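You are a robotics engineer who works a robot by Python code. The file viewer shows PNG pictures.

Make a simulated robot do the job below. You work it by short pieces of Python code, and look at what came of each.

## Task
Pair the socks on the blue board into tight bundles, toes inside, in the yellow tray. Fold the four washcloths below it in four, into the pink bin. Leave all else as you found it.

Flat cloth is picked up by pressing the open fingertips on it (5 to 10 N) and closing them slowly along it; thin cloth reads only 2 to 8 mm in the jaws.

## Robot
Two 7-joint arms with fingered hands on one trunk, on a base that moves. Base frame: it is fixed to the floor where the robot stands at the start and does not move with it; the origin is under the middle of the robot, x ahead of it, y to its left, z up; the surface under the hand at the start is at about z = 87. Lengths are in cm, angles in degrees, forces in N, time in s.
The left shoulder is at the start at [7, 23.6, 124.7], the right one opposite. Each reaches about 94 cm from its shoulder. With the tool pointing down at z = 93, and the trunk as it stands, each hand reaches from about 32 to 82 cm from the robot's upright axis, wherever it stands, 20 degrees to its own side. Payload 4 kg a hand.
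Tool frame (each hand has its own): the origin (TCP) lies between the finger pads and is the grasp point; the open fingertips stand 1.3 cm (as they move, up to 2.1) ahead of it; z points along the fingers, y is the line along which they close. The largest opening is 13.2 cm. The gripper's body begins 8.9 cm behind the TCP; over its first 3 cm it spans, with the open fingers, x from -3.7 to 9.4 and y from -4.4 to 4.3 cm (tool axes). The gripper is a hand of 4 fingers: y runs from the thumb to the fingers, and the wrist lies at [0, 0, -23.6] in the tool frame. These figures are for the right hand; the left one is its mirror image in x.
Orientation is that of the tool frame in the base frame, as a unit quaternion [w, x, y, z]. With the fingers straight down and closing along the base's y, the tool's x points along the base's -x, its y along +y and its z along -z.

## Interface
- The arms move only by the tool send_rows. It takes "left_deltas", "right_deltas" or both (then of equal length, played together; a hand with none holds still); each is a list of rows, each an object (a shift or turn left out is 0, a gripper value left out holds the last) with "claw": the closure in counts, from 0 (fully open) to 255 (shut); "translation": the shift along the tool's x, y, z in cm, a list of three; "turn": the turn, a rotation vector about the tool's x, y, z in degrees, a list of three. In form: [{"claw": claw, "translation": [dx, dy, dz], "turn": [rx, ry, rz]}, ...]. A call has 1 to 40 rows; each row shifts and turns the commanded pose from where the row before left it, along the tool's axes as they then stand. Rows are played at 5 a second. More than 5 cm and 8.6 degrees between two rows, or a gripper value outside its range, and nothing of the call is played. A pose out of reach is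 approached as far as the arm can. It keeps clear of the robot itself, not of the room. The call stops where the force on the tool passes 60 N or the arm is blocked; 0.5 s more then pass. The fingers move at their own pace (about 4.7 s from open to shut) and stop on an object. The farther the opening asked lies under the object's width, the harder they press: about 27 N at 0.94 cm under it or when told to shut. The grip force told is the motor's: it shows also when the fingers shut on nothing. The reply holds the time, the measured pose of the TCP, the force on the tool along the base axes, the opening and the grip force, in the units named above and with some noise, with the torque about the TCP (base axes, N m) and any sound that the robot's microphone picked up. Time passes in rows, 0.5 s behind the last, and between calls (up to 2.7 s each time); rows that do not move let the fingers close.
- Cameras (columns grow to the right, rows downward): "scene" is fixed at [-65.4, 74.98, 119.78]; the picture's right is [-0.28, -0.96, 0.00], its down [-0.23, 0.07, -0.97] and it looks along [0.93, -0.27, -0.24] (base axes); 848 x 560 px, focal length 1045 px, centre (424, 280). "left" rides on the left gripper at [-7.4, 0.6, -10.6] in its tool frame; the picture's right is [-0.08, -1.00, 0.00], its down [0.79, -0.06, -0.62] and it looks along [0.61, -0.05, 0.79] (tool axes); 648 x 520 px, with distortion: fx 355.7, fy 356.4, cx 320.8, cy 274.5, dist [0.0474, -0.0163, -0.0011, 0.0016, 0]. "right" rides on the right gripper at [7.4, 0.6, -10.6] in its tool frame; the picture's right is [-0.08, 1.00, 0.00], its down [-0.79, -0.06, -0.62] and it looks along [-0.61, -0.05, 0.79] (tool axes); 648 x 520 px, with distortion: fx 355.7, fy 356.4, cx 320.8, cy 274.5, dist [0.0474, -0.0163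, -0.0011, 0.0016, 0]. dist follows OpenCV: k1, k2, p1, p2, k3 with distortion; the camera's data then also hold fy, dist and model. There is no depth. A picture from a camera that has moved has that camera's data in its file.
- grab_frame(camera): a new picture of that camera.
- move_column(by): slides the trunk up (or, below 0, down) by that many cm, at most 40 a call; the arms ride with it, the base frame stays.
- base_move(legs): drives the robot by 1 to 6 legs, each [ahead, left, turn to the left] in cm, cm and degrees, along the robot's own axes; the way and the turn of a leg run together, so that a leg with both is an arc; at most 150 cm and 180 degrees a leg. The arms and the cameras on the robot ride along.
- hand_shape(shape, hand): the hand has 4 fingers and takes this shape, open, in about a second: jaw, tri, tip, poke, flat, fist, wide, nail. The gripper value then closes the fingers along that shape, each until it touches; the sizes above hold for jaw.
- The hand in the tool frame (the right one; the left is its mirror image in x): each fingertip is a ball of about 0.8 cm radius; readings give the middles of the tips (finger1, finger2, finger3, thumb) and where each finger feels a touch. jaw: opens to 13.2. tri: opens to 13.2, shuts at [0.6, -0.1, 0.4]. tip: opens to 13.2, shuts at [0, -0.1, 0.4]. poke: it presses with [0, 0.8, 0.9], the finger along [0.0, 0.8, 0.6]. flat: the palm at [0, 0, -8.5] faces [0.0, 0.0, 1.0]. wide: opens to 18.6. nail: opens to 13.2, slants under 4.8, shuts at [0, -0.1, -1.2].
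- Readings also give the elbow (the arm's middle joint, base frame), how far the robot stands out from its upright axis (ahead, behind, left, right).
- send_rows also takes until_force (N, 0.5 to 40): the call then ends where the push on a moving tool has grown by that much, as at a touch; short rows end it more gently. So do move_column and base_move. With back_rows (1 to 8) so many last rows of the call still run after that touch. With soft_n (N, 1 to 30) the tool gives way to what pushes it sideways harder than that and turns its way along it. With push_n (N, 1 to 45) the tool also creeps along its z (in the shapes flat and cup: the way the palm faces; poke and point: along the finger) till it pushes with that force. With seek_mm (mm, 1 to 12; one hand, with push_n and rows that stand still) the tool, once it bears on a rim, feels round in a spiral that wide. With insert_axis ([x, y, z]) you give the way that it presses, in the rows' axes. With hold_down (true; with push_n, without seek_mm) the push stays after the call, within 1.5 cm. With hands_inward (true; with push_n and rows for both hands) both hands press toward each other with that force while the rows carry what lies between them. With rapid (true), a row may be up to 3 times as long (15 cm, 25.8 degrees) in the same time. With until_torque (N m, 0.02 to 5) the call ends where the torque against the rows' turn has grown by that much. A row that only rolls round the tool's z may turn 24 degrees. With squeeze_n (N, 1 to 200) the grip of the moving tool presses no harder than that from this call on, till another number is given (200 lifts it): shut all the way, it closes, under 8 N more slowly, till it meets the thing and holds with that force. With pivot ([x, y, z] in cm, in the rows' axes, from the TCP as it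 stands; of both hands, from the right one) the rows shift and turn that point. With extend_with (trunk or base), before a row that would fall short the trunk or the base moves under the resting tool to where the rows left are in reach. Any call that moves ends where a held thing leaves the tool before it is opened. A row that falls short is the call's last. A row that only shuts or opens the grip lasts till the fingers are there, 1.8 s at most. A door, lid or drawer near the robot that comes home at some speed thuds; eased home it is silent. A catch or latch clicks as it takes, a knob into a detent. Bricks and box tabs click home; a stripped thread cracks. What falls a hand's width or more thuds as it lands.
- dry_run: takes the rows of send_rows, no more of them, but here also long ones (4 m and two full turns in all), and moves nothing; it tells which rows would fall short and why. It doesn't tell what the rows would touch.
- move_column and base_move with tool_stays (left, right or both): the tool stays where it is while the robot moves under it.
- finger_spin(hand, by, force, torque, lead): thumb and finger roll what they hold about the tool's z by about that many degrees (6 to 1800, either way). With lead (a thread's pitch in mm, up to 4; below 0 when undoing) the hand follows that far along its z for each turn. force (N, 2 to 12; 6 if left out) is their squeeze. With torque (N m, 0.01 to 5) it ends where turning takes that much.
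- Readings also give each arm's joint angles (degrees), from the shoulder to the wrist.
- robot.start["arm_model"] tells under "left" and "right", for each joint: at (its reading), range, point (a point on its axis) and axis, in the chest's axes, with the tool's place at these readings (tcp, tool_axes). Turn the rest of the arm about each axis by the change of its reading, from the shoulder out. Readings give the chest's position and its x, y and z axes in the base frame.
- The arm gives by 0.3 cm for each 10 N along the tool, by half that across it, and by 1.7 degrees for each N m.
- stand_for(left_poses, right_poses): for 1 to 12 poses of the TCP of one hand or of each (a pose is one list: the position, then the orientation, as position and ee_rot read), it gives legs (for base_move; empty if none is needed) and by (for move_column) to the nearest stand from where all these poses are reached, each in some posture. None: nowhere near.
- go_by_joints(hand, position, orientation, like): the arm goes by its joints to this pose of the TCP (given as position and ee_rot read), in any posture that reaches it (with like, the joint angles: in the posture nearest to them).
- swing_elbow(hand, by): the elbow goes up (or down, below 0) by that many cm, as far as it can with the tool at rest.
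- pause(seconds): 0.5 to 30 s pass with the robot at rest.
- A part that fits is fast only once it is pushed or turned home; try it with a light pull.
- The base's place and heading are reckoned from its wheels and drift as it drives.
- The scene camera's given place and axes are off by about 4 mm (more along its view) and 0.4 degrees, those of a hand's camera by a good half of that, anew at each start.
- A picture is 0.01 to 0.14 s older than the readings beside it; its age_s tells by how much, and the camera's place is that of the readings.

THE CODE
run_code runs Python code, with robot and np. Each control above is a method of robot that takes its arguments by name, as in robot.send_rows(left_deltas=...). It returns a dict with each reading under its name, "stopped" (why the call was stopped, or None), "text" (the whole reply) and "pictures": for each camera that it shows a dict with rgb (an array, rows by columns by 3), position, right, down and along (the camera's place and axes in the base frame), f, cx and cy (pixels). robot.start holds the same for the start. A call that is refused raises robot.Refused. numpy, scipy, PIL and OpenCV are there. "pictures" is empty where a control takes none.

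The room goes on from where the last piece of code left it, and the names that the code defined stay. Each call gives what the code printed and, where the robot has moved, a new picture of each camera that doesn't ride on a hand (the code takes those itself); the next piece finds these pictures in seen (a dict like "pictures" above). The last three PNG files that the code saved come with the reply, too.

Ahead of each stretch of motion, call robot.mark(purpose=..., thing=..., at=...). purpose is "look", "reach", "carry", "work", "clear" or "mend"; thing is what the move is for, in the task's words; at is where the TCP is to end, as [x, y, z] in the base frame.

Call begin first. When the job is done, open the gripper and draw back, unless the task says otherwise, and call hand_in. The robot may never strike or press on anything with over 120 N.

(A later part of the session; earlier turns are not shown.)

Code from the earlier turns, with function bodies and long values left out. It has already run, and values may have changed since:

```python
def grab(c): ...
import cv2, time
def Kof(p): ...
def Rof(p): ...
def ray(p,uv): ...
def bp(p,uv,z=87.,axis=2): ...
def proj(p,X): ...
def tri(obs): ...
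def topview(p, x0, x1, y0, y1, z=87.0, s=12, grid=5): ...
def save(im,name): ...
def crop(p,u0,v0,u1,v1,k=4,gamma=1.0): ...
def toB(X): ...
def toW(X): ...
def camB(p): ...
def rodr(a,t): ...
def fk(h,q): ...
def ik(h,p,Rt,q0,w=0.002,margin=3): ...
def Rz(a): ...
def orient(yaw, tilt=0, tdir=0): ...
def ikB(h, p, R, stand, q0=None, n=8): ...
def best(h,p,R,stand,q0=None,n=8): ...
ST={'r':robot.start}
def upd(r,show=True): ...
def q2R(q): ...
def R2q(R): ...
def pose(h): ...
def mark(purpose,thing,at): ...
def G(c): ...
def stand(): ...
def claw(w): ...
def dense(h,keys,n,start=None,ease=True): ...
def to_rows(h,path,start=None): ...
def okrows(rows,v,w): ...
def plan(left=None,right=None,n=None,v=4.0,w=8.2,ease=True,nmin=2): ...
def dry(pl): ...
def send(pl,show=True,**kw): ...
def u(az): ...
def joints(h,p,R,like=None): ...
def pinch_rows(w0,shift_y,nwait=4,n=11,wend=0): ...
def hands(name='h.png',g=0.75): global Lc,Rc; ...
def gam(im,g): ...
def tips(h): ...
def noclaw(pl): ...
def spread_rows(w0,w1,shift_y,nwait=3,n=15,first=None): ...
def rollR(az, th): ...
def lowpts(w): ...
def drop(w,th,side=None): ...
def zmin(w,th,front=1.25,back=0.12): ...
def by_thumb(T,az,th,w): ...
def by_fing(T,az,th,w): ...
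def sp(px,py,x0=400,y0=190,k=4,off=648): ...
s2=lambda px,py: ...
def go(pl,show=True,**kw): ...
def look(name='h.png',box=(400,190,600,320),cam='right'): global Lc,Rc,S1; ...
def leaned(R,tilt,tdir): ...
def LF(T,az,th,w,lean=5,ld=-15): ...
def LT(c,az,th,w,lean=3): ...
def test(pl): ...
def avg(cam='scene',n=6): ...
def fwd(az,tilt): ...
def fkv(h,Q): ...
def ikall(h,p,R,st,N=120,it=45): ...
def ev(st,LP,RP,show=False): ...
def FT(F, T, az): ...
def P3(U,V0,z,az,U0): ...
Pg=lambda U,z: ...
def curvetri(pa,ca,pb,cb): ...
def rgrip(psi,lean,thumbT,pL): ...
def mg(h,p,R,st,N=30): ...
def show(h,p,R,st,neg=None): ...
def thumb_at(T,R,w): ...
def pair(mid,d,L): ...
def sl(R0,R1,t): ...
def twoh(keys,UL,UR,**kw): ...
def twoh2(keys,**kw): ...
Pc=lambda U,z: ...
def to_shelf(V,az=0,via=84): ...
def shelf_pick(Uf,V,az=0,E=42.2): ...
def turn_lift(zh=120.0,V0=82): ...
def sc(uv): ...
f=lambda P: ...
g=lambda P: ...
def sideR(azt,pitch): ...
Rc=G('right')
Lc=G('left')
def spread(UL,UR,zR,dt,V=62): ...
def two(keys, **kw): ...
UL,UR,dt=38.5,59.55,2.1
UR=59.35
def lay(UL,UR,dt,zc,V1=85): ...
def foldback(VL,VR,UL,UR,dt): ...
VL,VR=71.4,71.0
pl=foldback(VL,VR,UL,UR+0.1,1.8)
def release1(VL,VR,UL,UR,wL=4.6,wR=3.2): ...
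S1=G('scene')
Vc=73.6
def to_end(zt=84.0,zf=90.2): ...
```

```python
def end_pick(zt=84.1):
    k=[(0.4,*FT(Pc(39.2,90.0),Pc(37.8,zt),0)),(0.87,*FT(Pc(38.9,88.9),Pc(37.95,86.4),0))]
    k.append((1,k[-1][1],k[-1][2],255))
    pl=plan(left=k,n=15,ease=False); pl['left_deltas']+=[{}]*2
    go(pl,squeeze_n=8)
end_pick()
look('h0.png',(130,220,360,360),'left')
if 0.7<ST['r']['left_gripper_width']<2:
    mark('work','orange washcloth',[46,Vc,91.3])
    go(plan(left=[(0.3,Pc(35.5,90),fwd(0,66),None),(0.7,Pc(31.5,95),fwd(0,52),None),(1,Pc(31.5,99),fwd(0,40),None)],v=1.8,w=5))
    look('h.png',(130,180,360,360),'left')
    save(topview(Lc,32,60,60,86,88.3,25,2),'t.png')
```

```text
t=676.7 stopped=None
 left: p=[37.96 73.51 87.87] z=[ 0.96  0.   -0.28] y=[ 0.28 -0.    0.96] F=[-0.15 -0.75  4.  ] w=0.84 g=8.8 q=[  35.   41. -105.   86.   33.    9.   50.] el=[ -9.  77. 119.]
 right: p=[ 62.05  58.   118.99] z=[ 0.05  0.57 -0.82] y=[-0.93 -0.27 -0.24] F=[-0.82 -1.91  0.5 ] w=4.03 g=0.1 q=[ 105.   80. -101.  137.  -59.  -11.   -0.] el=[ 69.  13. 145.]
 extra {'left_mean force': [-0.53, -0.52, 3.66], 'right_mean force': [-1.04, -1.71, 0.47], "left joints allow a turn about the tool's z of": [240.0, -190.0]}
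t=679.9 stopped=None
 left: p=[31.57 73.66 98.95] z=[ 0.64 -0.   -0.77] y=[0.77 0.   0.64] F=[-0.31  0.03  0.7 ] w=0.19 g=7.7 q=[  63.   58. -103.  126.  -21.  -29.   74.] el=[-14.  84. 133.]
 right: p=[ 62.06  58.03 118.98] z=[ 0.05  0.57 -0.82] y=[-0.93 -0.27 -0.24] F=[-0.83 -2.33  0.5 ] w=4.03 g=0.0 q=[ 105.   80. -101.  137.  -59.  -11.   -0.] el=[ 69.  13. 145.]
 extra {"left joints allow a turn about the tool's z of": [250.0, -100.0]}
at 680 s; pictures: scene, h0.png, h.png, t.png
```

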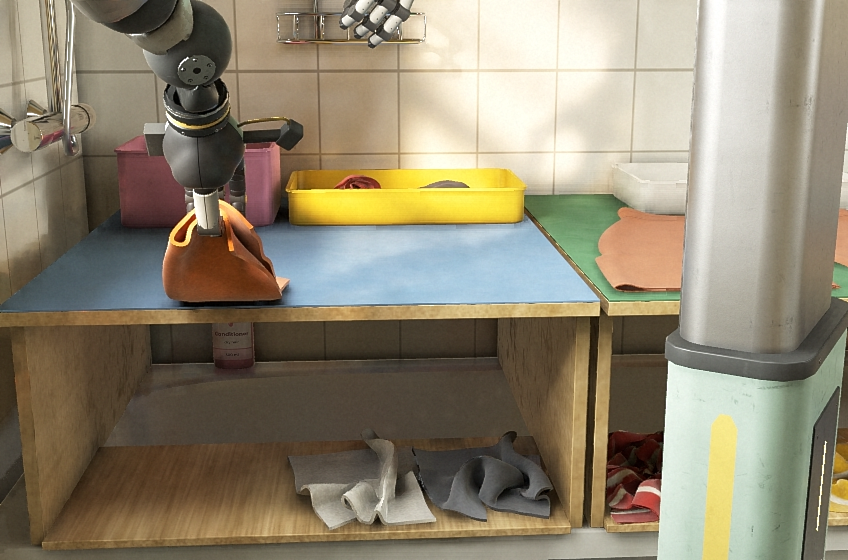

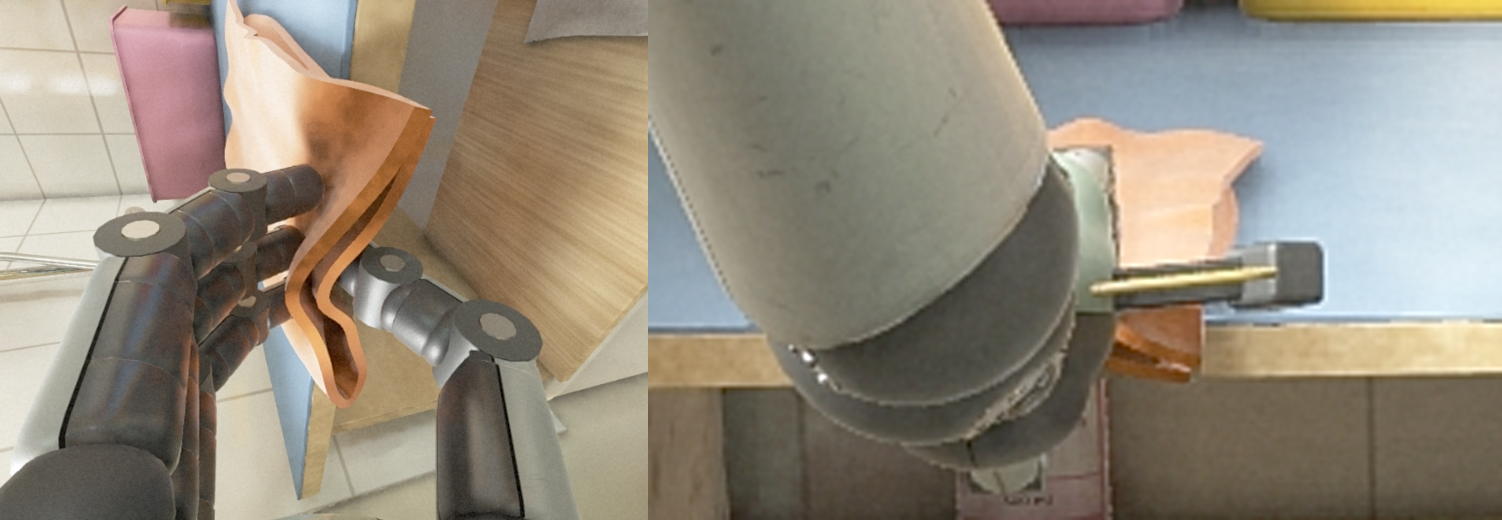

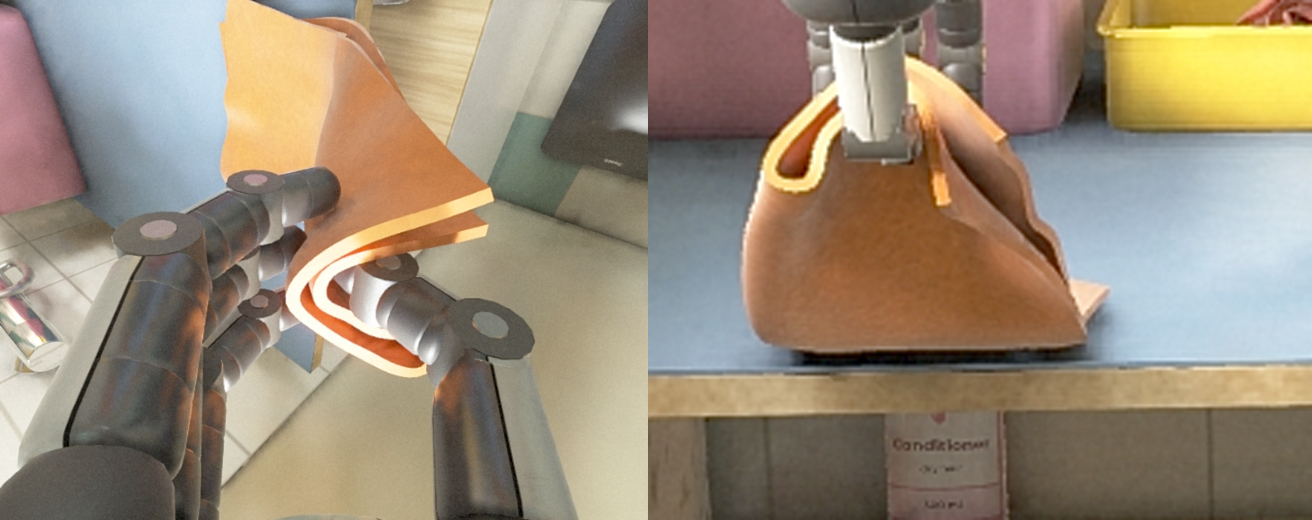

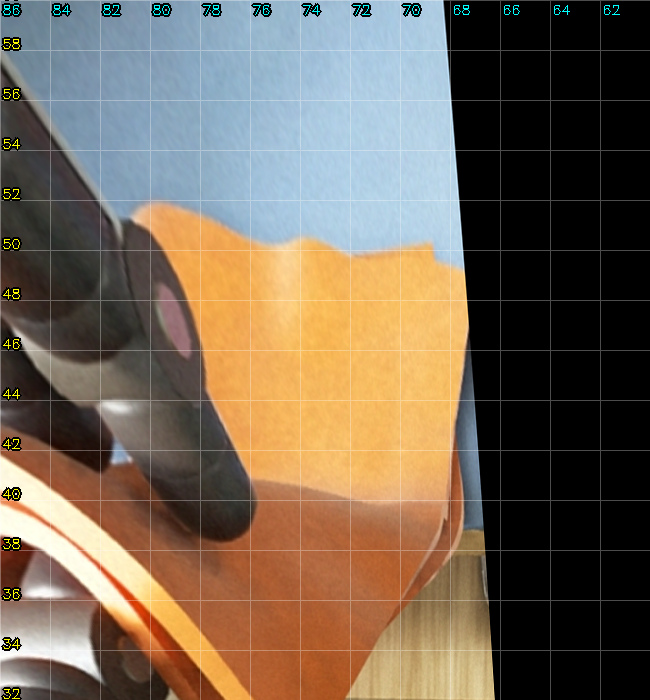

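```python
pl=plan(left=[(0.13,Pc(30.3,99.8),fwd(0,36),None),(0.38,Pc(35.2,99.2),fwd(0,18),None),(0.55,Pc(37.5,97.2),fwd(0,5),None),(0.78,Pc(40.4,94.8),fwd(0,-6),None),(1,Pc(43.2,92.4),fwd(0,-12),None)],v=1.8,w=5)
print(len(pl['left_deltas']))
go(pl)
look('h.png',(130,180,360,360),'left')
save(topview(Lc,32,58,60,86,88.3,25,2),'t.png');print(Lc['position'])
```

```text
21
t=685.0 stopped=None
 left: p=[43.31 73.59 92.42] z=[-0.2  -0.   -0.98] y=[ 0.98 -0.   -0.2 ] F=[-0.83  0.54  0.7 ] w=0.22 g=8.4 q=[  81.   -9. -119.   58.  -73.   10.  105.] el=[ 24.  75. 136.]
 right: p=[ 62.07  58.   118.98] z=[ 0.05  0.57 -0.82] y=[-0.93 -0.27 -0.24] F=[-0.73 -2.3   0.6 ] w=4.03 g=0.1 q=[ 105.   80. -101.  137.  -59.  -11.   -0.] el=[ 69.  13. 145.]
 extra {"left joints allow a turn about the tool's z of": [290.0, -70.0]}
[ 46.08  66.28 102.75]
at 685 s; pictures: scene, h.png, t.png
```

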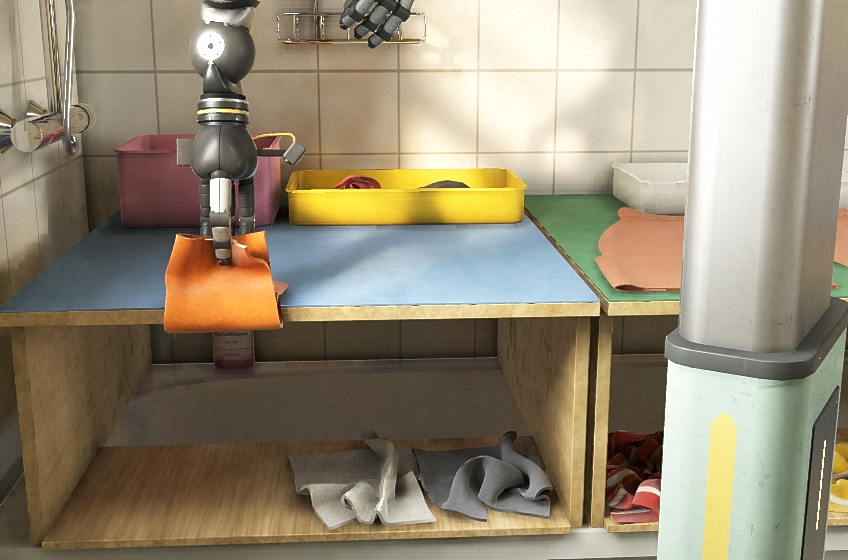

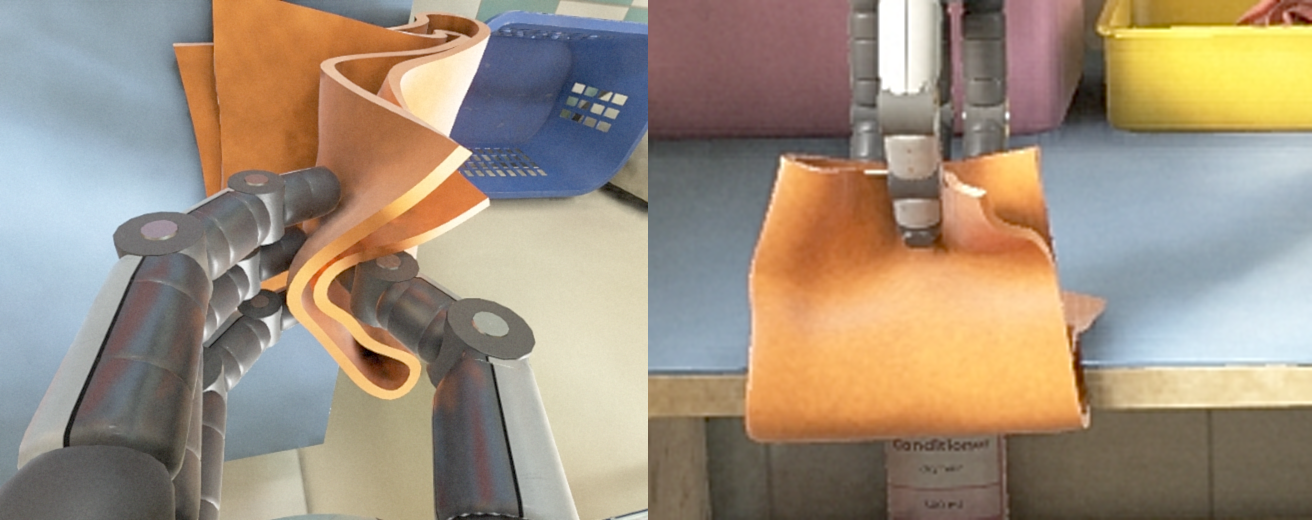

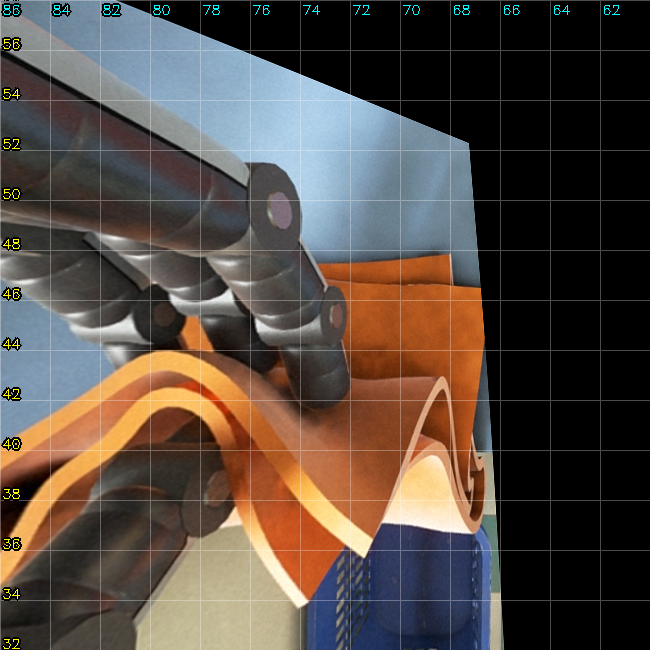

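```python
S=avg('scene',4)
save(crop(S,200,180,560,400,k=3,gamma=0.8),'s.png')
hands()
print(pose('left'),tips('left'),stand())
```

```text
(array([43.31, 73.59, 92.42]), array([[ 0.  ,  0.98, -0.2 ],
       [ 1.  , -0.  , -0.  ],
       [-0.  , -0.2 , -0.98]])) [[43.57 71.34 91.95]
 [44.46 73.63 91.62]
 [43.61 75.85 91.94]
 [42.39 73.57 92.28]] (np.float64(13.137912943353587), np.float64(33.36521756999139), np.float64(54.6), 142.95)
at 685 s; pictures: s.png, h.png
```

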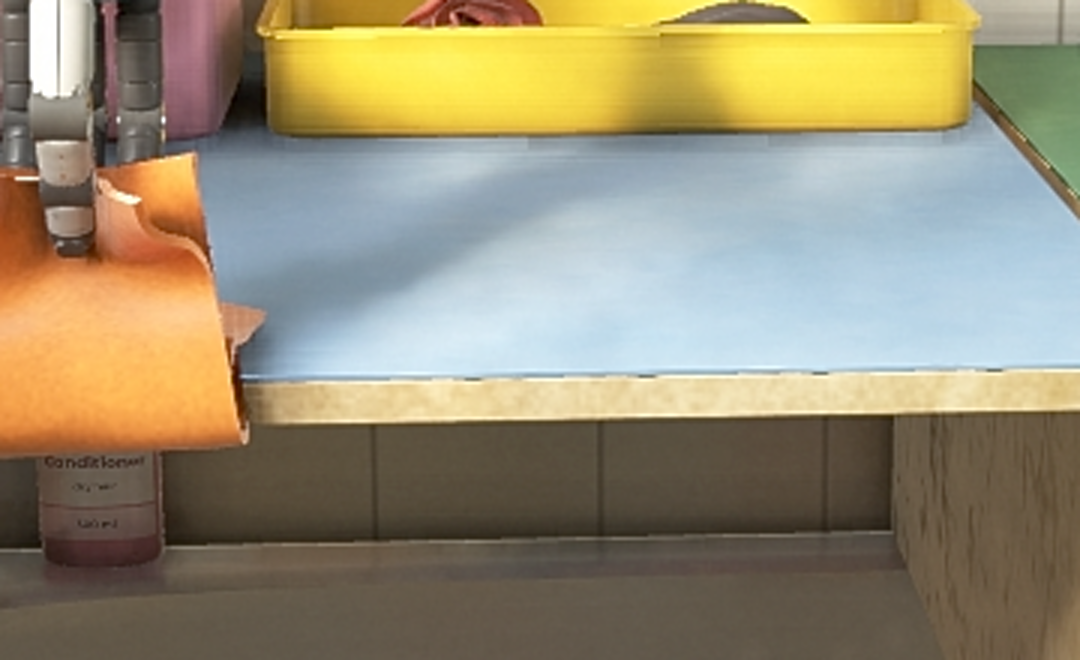

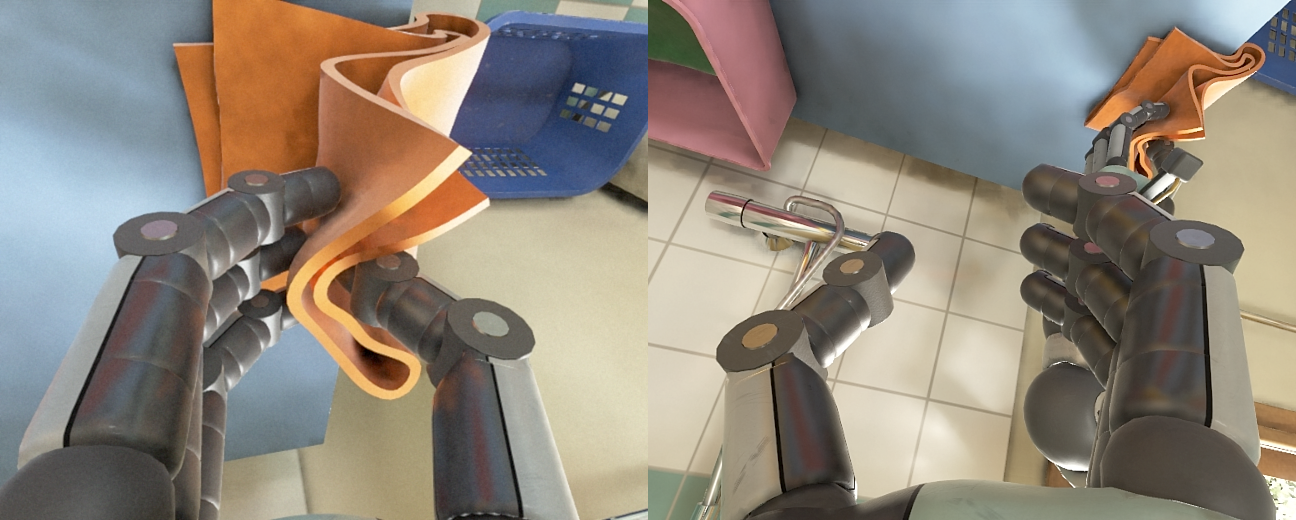

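```python
mark('work','orange washcloth, second fold',Pc(47,97))
k=[(0.22,Pc(44.7,91.0),fwd(0,-12),255)]
for s,Ut,zt,tl,w in [(0.52,44.3,90.6,-4,3.0),(0.74,46.8,90.7,0,3.6)]:
    k.append((s,*thumb_at(Pc(Ut,zt),fwd(0,tl),w)))
k.append((1,Pc(47.5,97),fwd(0,10),claw(5)))
pl=plan(left=k,v=2,w=5,nmin=18,ease=False)
print(len(pl['left_deltas']),test(pl))
go(pl,squeeze_n=12)
S=avg('scene',4)
save(crop(S,100,180,360,360,k=4,gamma=0.8),'s.png')
hands()
```

```text
19 (True, 'every row is in reach')
t=689.2 stopped=None
 left: p=[47.42 73.51 96.99] z=[ 0.17 -0.   -0.99] y=[0.99 0.   0.17] F=[-0.67  0.27  1.3 ] w=4.77 g=0.0 q=[  86.    7. -112.   84.  -58.   -6.  112.] el=[ 17.  82. 139.]
 right: p=[ 62.06  58.   119.  ] z=[ 0.05  0.57 -0.82] y=[-0.93 -0.27 -0.24] F=[-1.2  -2.51 -0.1 ] w=4.03 g=0.0 q=[ 105.   80. -101.  137.  -59.  -11.   -0.] el=[ 69.  13. 145.]
 extra {"left joints allow a turn about the tool's z of": [300.0, -70.0]}
at 689 s; pictures: scene, s.png, h.png
```

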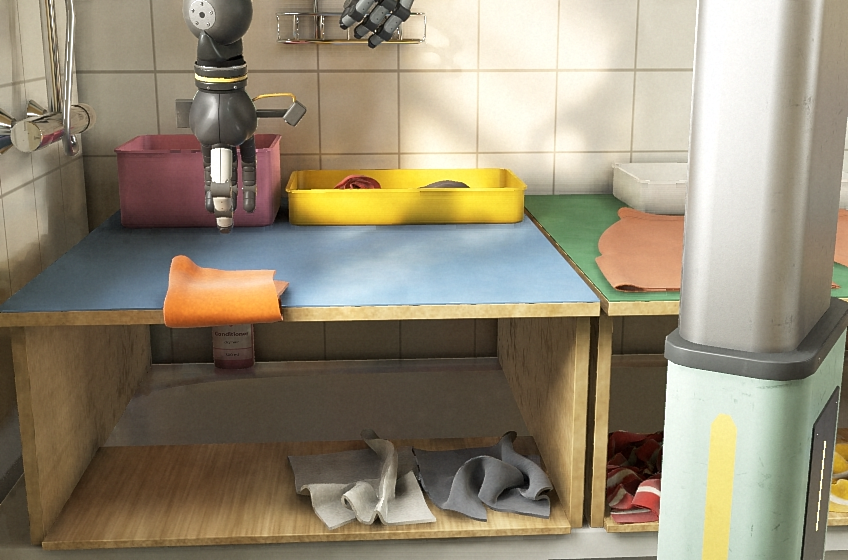

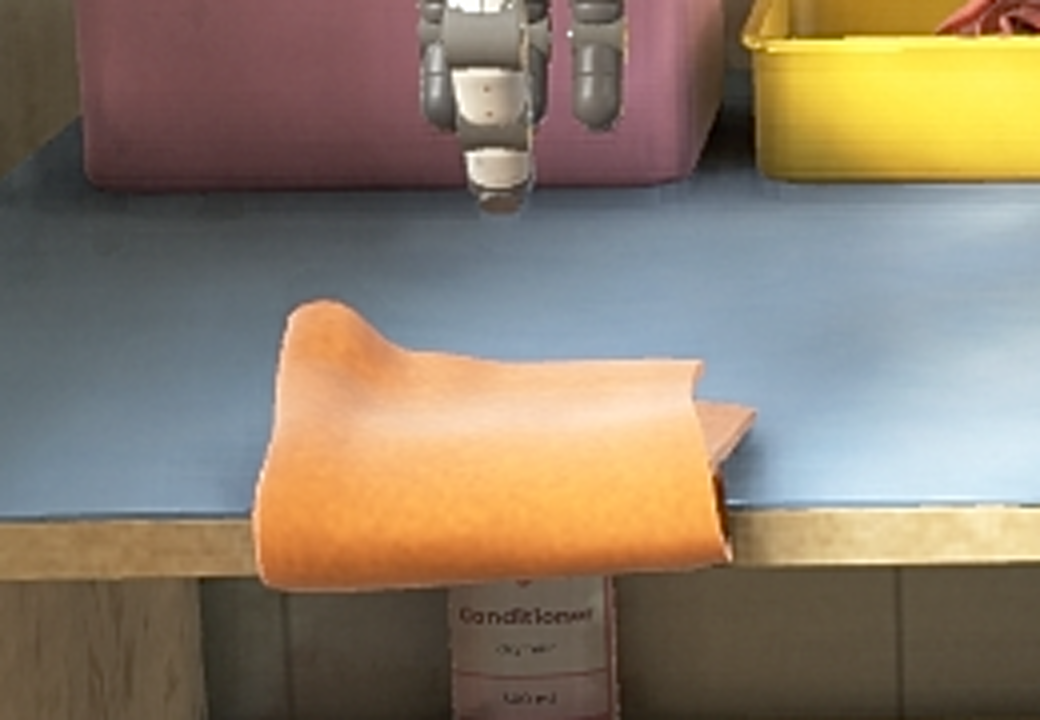

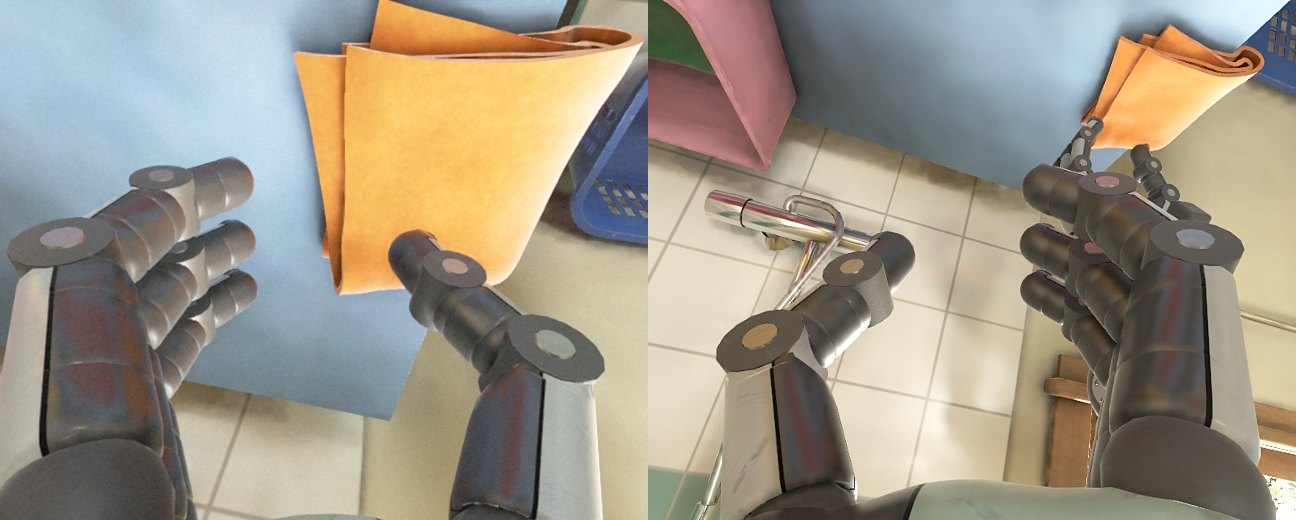

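```python
Lc=G('left');Rc=G('right')
for n,a,b_ in [('A',(346,56),(494,49)),('B',(296,53),(473,37)),('C',(342,43),(493,39)),('D',(381,0),(522,25)),('fold',(642,38),(614,58))]:
    print(n,tri([(Lc,a),(Rc,b_)]))
for uv in [(167,326),(281,320),(164,305),(279,300),(182,255),(275,270)]:
    print(uv,[bp(S,sc(uv),U_,0).round(1) for U_ in (36.5,38,46)])
save(np.hstack([crop(Lc,260,0,648,320,k=2),cv2.resize(crop(Rc,420,10,648,170,k=4),(912,640))]),'h.png')
```

```text
A (array([48.43, 68.66, 90.06]), [0.5709509775754722, 0.5709509775754381])
B (array([50.67, 68.82, 89.35]), [0.4935704964329883, 0.4935704964329777])
C (array([48.77, 68.33, 89.34]), [0.6207574106828102, 0.6207574106828103])
D (array([47.31, 66.68, 89.19]), [0.48131041112130035, 0.48131041112131445])
fold (array([37.37, 67.02, 88.85]), [0.5682267170552299, 0.5682267170552391])
(167, 326) [array([36.5, 80.4, 85.5]), array([38. , 80.7, 85. ]), array([46. , 82.1, 82.7])]
(281, 320) [array([36.5, 67.5, 85.9]), array([38. , 67.6, 85.5]), array([46. , 68.1, 83.1])]
(164, 305) [array([36.5, 80.6, 88. ]), array([38. , 80.9, 87.5]), array([46. , 82.4, 85.4])]
(279, 300) [array([36.5, 67.6, 88.3]), array([38. , 67.7, 87.9]), array([46. , 68.3, 85.7])]
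(182, 255) [array([36.5, 78.3, 93.7]), array([38. , 78.5, 93.4]), array([46. , 79.8, 91.6])]
(275, 270) [array([36.5, 68. , 91.8]), array([38. , 68.1, 91.5]), array([46. , 68.7, 89.5])]
at 689 s; pictures: h.png
```

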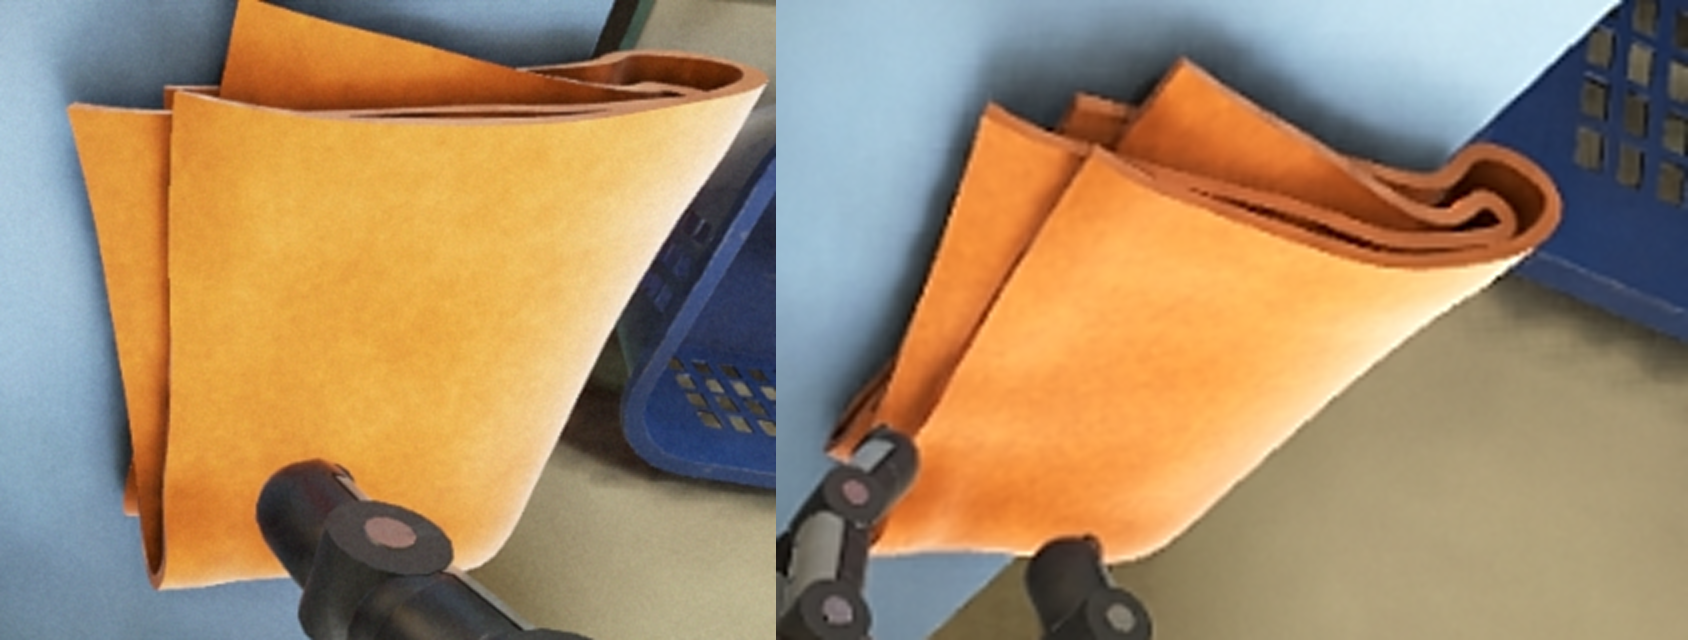

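```python
Vc=74.0
mark('reach','folded orange washcloth',Pc(38.4,87.8))
p1,R1,c1=FT(Pc(35.6,91.2),Pc(33.0,83.9),0)
pl=plan(left=[(0.42,Pc(37,95.5),fwd(0,42),None),(0.8,Pc(32.8,90.0),fwd(0,62),c1),(1,p1,R1,c1)],v=2.6,w=7)
print(len(pl['left_deltas']),test(pl),p1,c1)
go(pl)
print(tips('left'))
look('h.png',(120,220,340,370),'left')
```

```text
14 (True, 'every row is in reach') [33.84 74.   87.74] 140.07239817135942
t=692.4 stopped=None
 left: p=[33.83 74.07 87.74] z=[ 0.95 -0.   -0.31] y=[ 0.31 -0.    0.95] F=[-0.76 -0.27  1.6 ] w=5.8 g=0.0 q=[  43.   43. -121.   88.   42.    7.   55.] el=[-10.  79. 122.]
 right: p=[ 62.06  58.03 118.99] z=[ 0.05  0.57 -0.82] y=[-0.93 -0.27 -0.24] F=[-0.54 -2.26  0.2 ] w=4.03 g=0.0 q=[ 105.   80. -101.  137.  -59.  -11.   -0.] el=[ 69.  13. 145.]
 extra {"left joints allow a turn about the tool's z of": [230.0, -130.0]}
[[35.49 71.75 91.23]
 [35.44 74.02 91.07]
 [35.45 76.3  91.12]
 [33.05 74.1  83.94]]
at 692 s; pictures: scene, h.png
```

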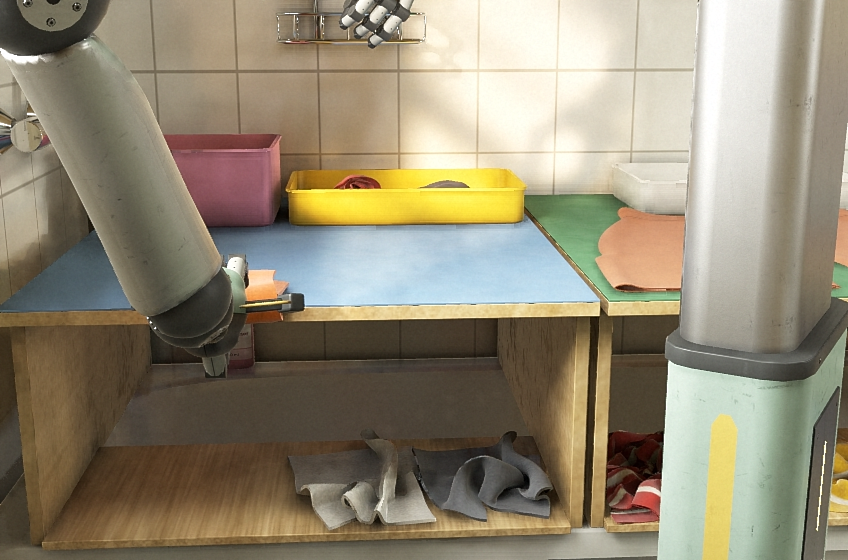

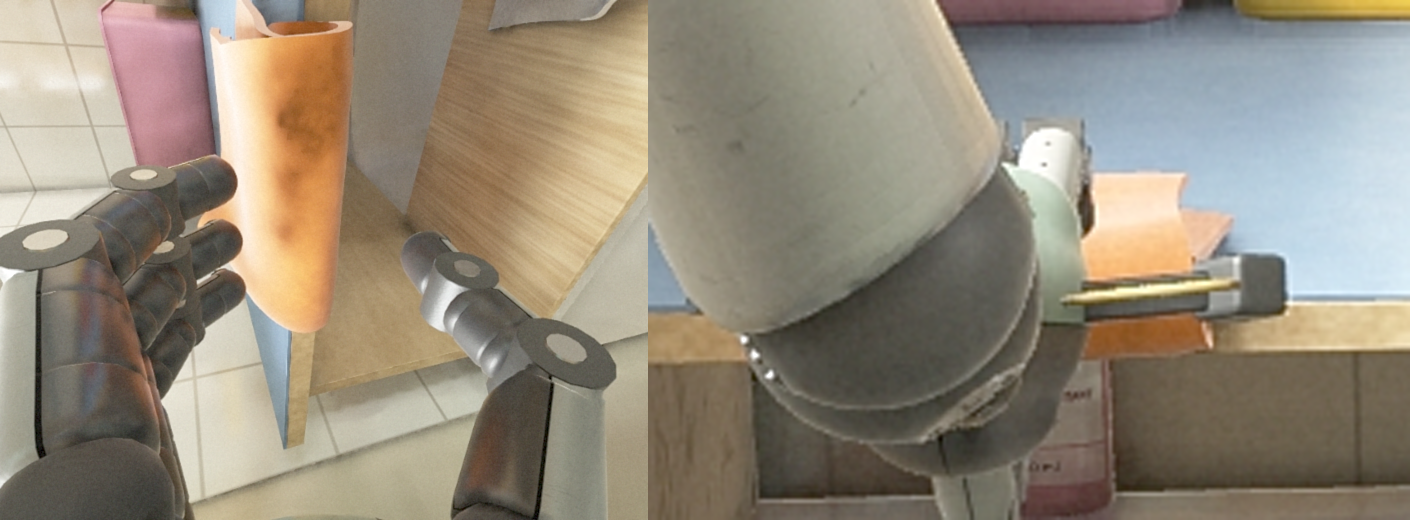

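```python
def packet_close(zt=84.0):
    k=[(0.4,*FT(Pc(39.6,91),Pc(37.8,zt),0)),(0.87,*FT(Pc(39.3,89.7),Pc(38.0,86.3),0))]
    k.append((1,k[-1][1],k[-1][2],255))
    pl=plan(left=k,n=15,ease=False); pl['left_deltas']+=[{}]*2
    go(pl,squeeze_n=9)
packet_close()
print(tips('left'))
hands()
```

```text
t=696.1 stopped=None
 left: p=[38.25 74.06 88.26] z=[ 0.95  0.   -0.3 ] y=[ 0.3  -0.    0.95] F=[ 0.08 -0.39  3.3 ] w=2.01 g=9.2 q=[  45.   39. -120.   86.   40.    4.   56.] el=[ -7.  80. 121.]
 right: p=[ 62.06  58.   118.98] z=[ 0.05  0.57 -0.82] y=[-0.93 -0.27 -0.24] F=[-0.69 -2.5   0.2 ] w=4.03 g=0.1 q=[ 105.   80. -101.  137.  -59.  -11.   -0.] el=[ 69.  13. 145.]
 extra {'left_mean force': [0.07, -0.4, 3.11], 'right_mean force': [-1.13, -2.13, 0.15], "left joints allow a turn about the tool's z of": [240.0, -190.0]}
[[39.15 71.8  89.76]
 [39.24 74.01 89.95]
 [39.16 76.29 89.66]
 [38.   74.05 86.68]]
at 696 s; pictures: scene, h.png
```

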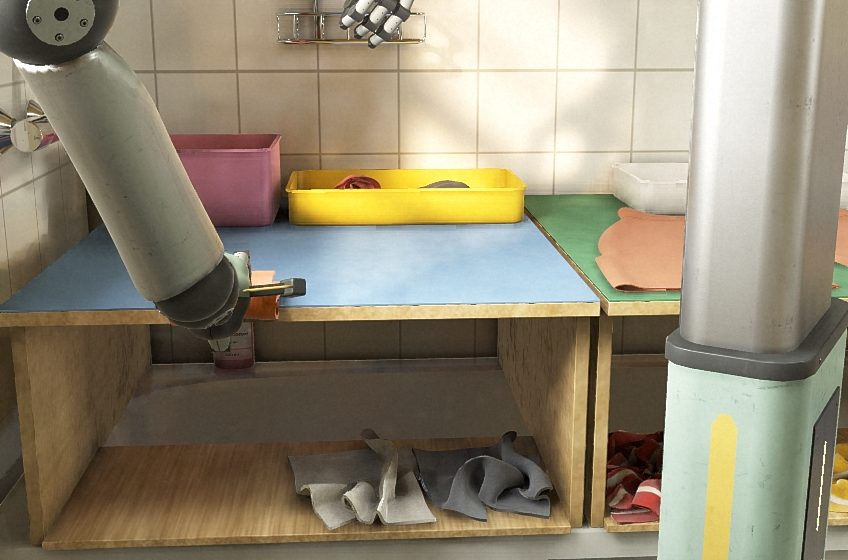

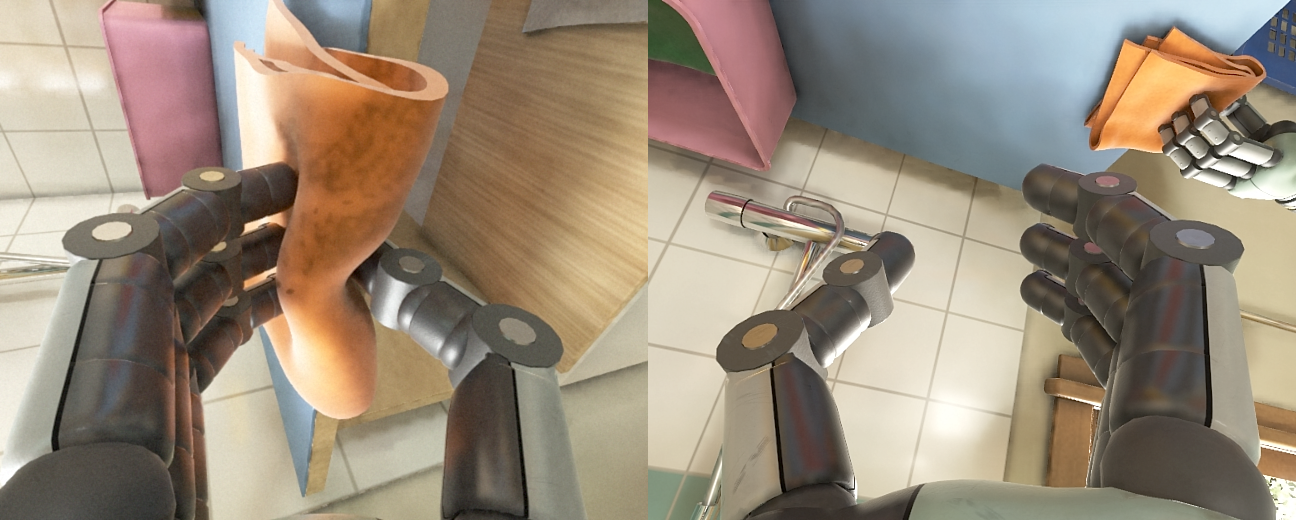

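```python
mark('carry','folded orange washcloth to the pink bin',[96,84,96.5])
pl=plan(left=[(0.14,Pc(37.5,91),fwd(0,66),None),(0.48,[42,Vc+1,101.5],fwd(0,45),None),(1,[66,80,113],fwd(5,35),None)],v=2.8,w=5)
print(len(pl['left_deltas']),test(pl))
go(pl)
look('h.png',(130,110,350,290),'left')
```

```text
23 (True, 'every row is in reach')
t=701.3 stopped=None
 left: p=[ 66.17  80.01 112.79] z=[ 0.57  0.05 -0.82] y=[0.82 0.07 0.57] F=[-0.45  0.21  1.  ] w=1.12 g=9.1 q=[  92.    2. -103.   66.  -46.   -2.  107.] el=[ 20.  80. 144.]
 right: p=[ 62.08  57.99 118.97] z=[ 0.05  0.57 -0.82] y=[-0.93 -0.27 -0.24] F=[-0.89 -2.03  0.5 ] w=4.03 g=0.2 q=[ 105.   80. -101.  137.  -59.  -11.   -0.] el=[ 69.  13. 145.]
 extra {"left joints allow a turn about the tool's z of": [310.0, -140.0]}
at 702 s; pictures: scene, h.png
```

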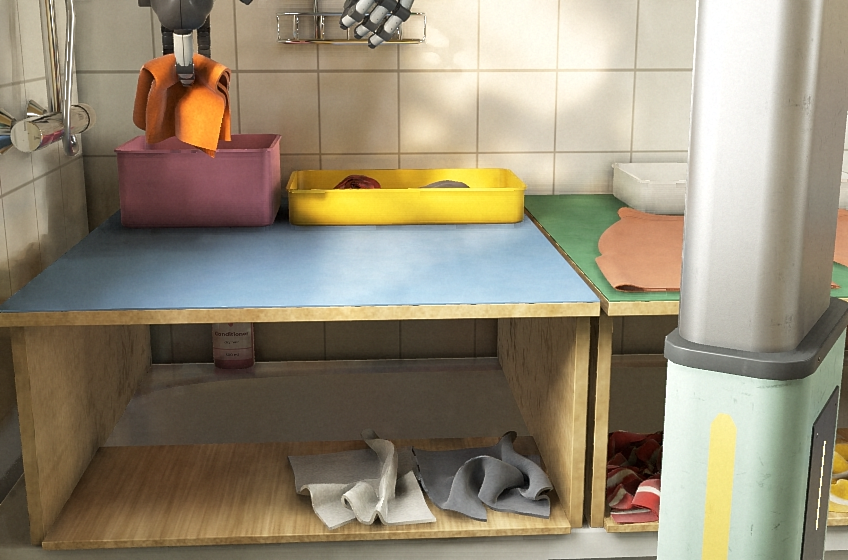

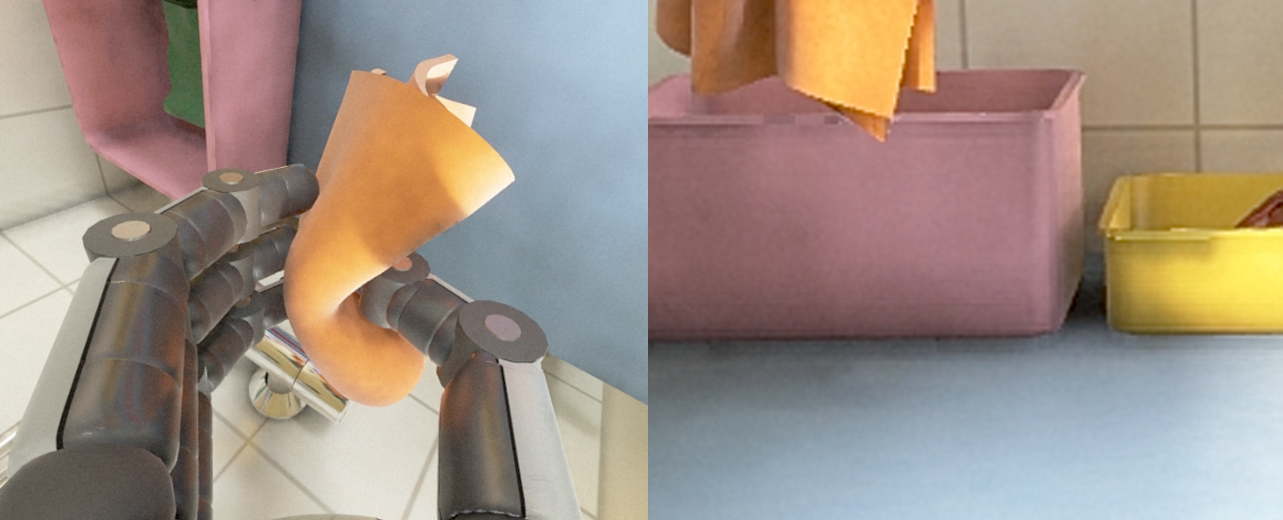

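```python
print(ST['r']['t'],pose('left')[0],pose('right')[0],stand())
S=avg('scene',3)
for uv in [(213,157),(150,144)]:
    print(uv,bp(S,sc(uv),66,0).round(1))
hands()
```

```text
701.3 [ 66.17  80.01 112.79] [ 62.08  57.99 118.97] (np.float64(13.137912943353587), np.float64(33.36521756999139), np.float64(54.6), 142.88)
(213, 157) [ 66.   78.1 100.9]
(150, 144) [ 66.   86.5 102.8]
at 703 s; pictures: h.png
```

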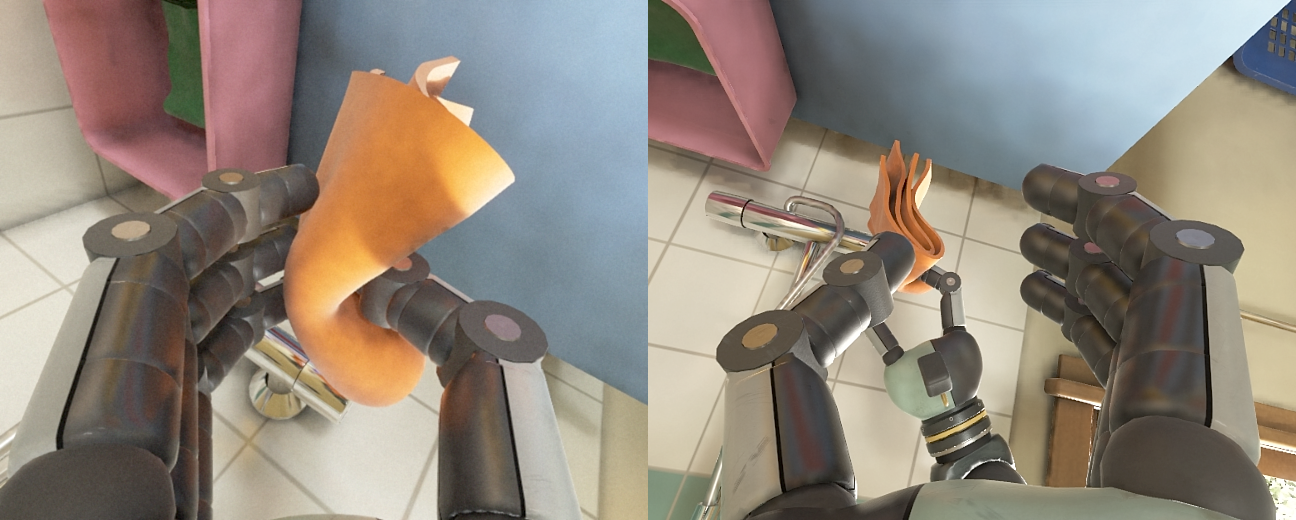

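```python
r=upd(robot.base_move(legs=[[0,0,-75]],tool_stays='left'))
if not r['stopped']:
    r=upd(robot.move_column(by=-19,tool_stays='left'))
print(stand())
look('h.png',(100,30,320,240),'left')
```

```text
t=713.1 stopped=None
 left: p=[ 64.74  81.53 112.86] z=[ 0.56  0.06 -0.82] y=[0.82 0.09 0.57] F=[0.11 0.43 0.3 ] w=1.12 g=9.1 q=[  98.  127. -101.  125.  -55.  -18.  106.] el=[ 20.  87. 140.]
 right: p=[ 51.02  -6.41 118.96] z=[ 0.56  0.12 -0.82] y=[-0.52  0.82 -0.24] F=[-2.1   0.27  0.6 ] w=4.03 g=0.0 q=[ 106.   80. -103.  137.  -58.  -11.   -1.] el=[ 10. -26. 145.]
t=716.6 stopped=None
 left: p=[ 64.72  81.56 112.91] z=[ 0.56  0.06 -0.82] y=[0.82 0.09 0.57] F=[0.27 0.67 0.4 ] w=1.12 g=9.2 q=[ 88. 121. -58. 123. -84.   2. 119.] el=[ 23.  88. 127.]
 right: p=[ 51.03  -6.37 100.02] z=[ 0.56  0.12 -0.82] y=[-0.52  0.82 -0.24] F=[-2.3   0.22  0.6 ] w=4.03 g=0.0 q=[ 105.   80. -102.  137.  -58.  -11.   -1.] el=[ 10. -26. 126.]
(np.float64(12.953540319924661), np.float64(33.22341934810572), np.float64(-18.9), 124.16)
at 717 s; pictures: scene, h.png
```

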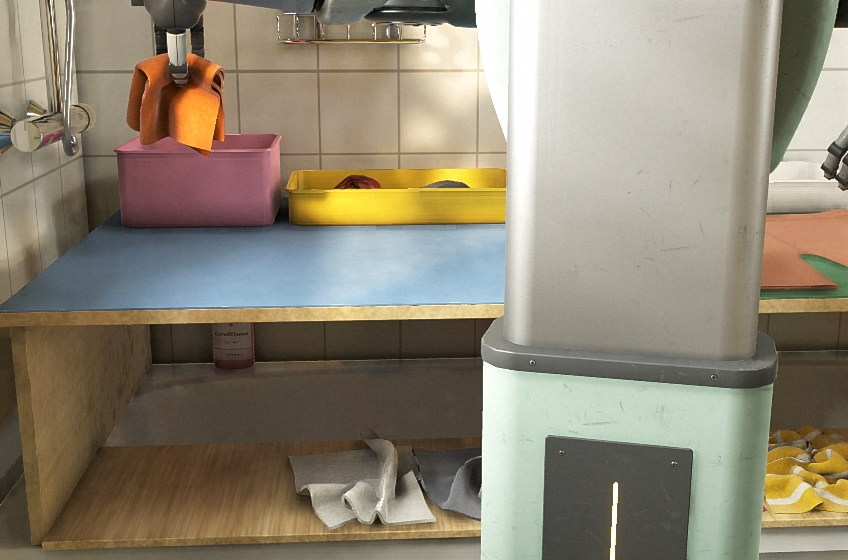

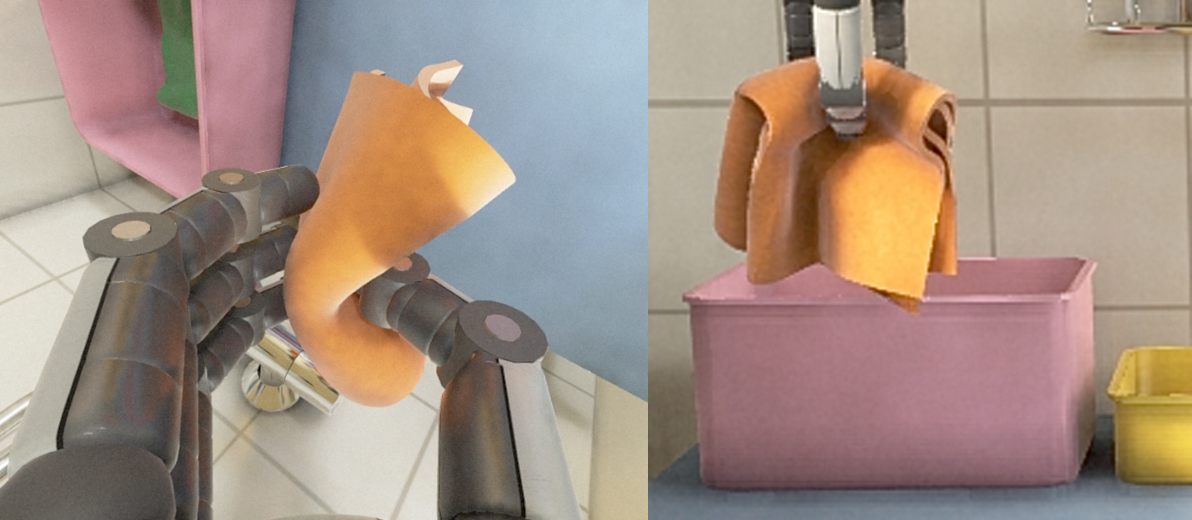

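```python
Vb=84.8
for az in (5,10,15):
    pl=plan(left=[(0.5,[88,83.8,115],fwd(az,42),None),(0.8,[100,Vb,111.5],fwd(az,47),None),(1,[103.8,Vb,104.6],fwd(az,47),None)],v=2.4,w=5)
    print(az,len(pl['left_deltas']),test(pl))
```

```text
5 25 (True, 'every row is in reach')
10 25 (True, 'every row is in reach')
15 25 (True, 'every row is in reach')
at 717 s; pictures: scene
```

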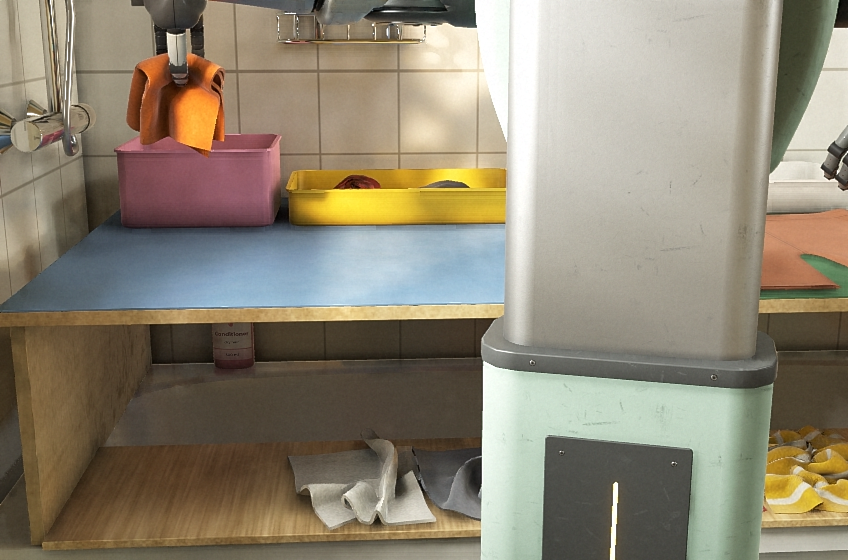

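```python
pl=plan(left=[(0.5,[88,83.8,115],fwd(5,42),None),(0.8,[100,Vb,111.5],fwd(5,47),None),(1,[103.5,Vb,104.6],fwd(5,47),None)],v=2.4,w=5)
go(pl)
look('h.png',(100,30,320,240),'left')
```

```text
t=723.0 stopped=None
 left: p=[103.51  84.73 104.78] z=[ 0.73  0.07 -0.68] y=[0.68 0.06 0.73] F=[0.15 0.24 0.2 ] w=1.12 g=8.5 q=[ 67.  63. -31.  40. -54. -25.  63.] el=[ 53.  76. 120.]
 right: p=[51.02 -6.35 99.97] z=[ 0.56  0.12 -0.82] y=[-0.52  0.82 -0.24] F=[-2.28  0.13  0.4 ] w=4.03 g=0.0 q=[ 105.   80. -101.  137.  -59.  -11.   -1.] el=[ 10. -26. 126.]
 extra {"left joints allow a turn about the tool's z of": [290.0, -350.0]}
at 723 s; pictures: scene, h.png
```

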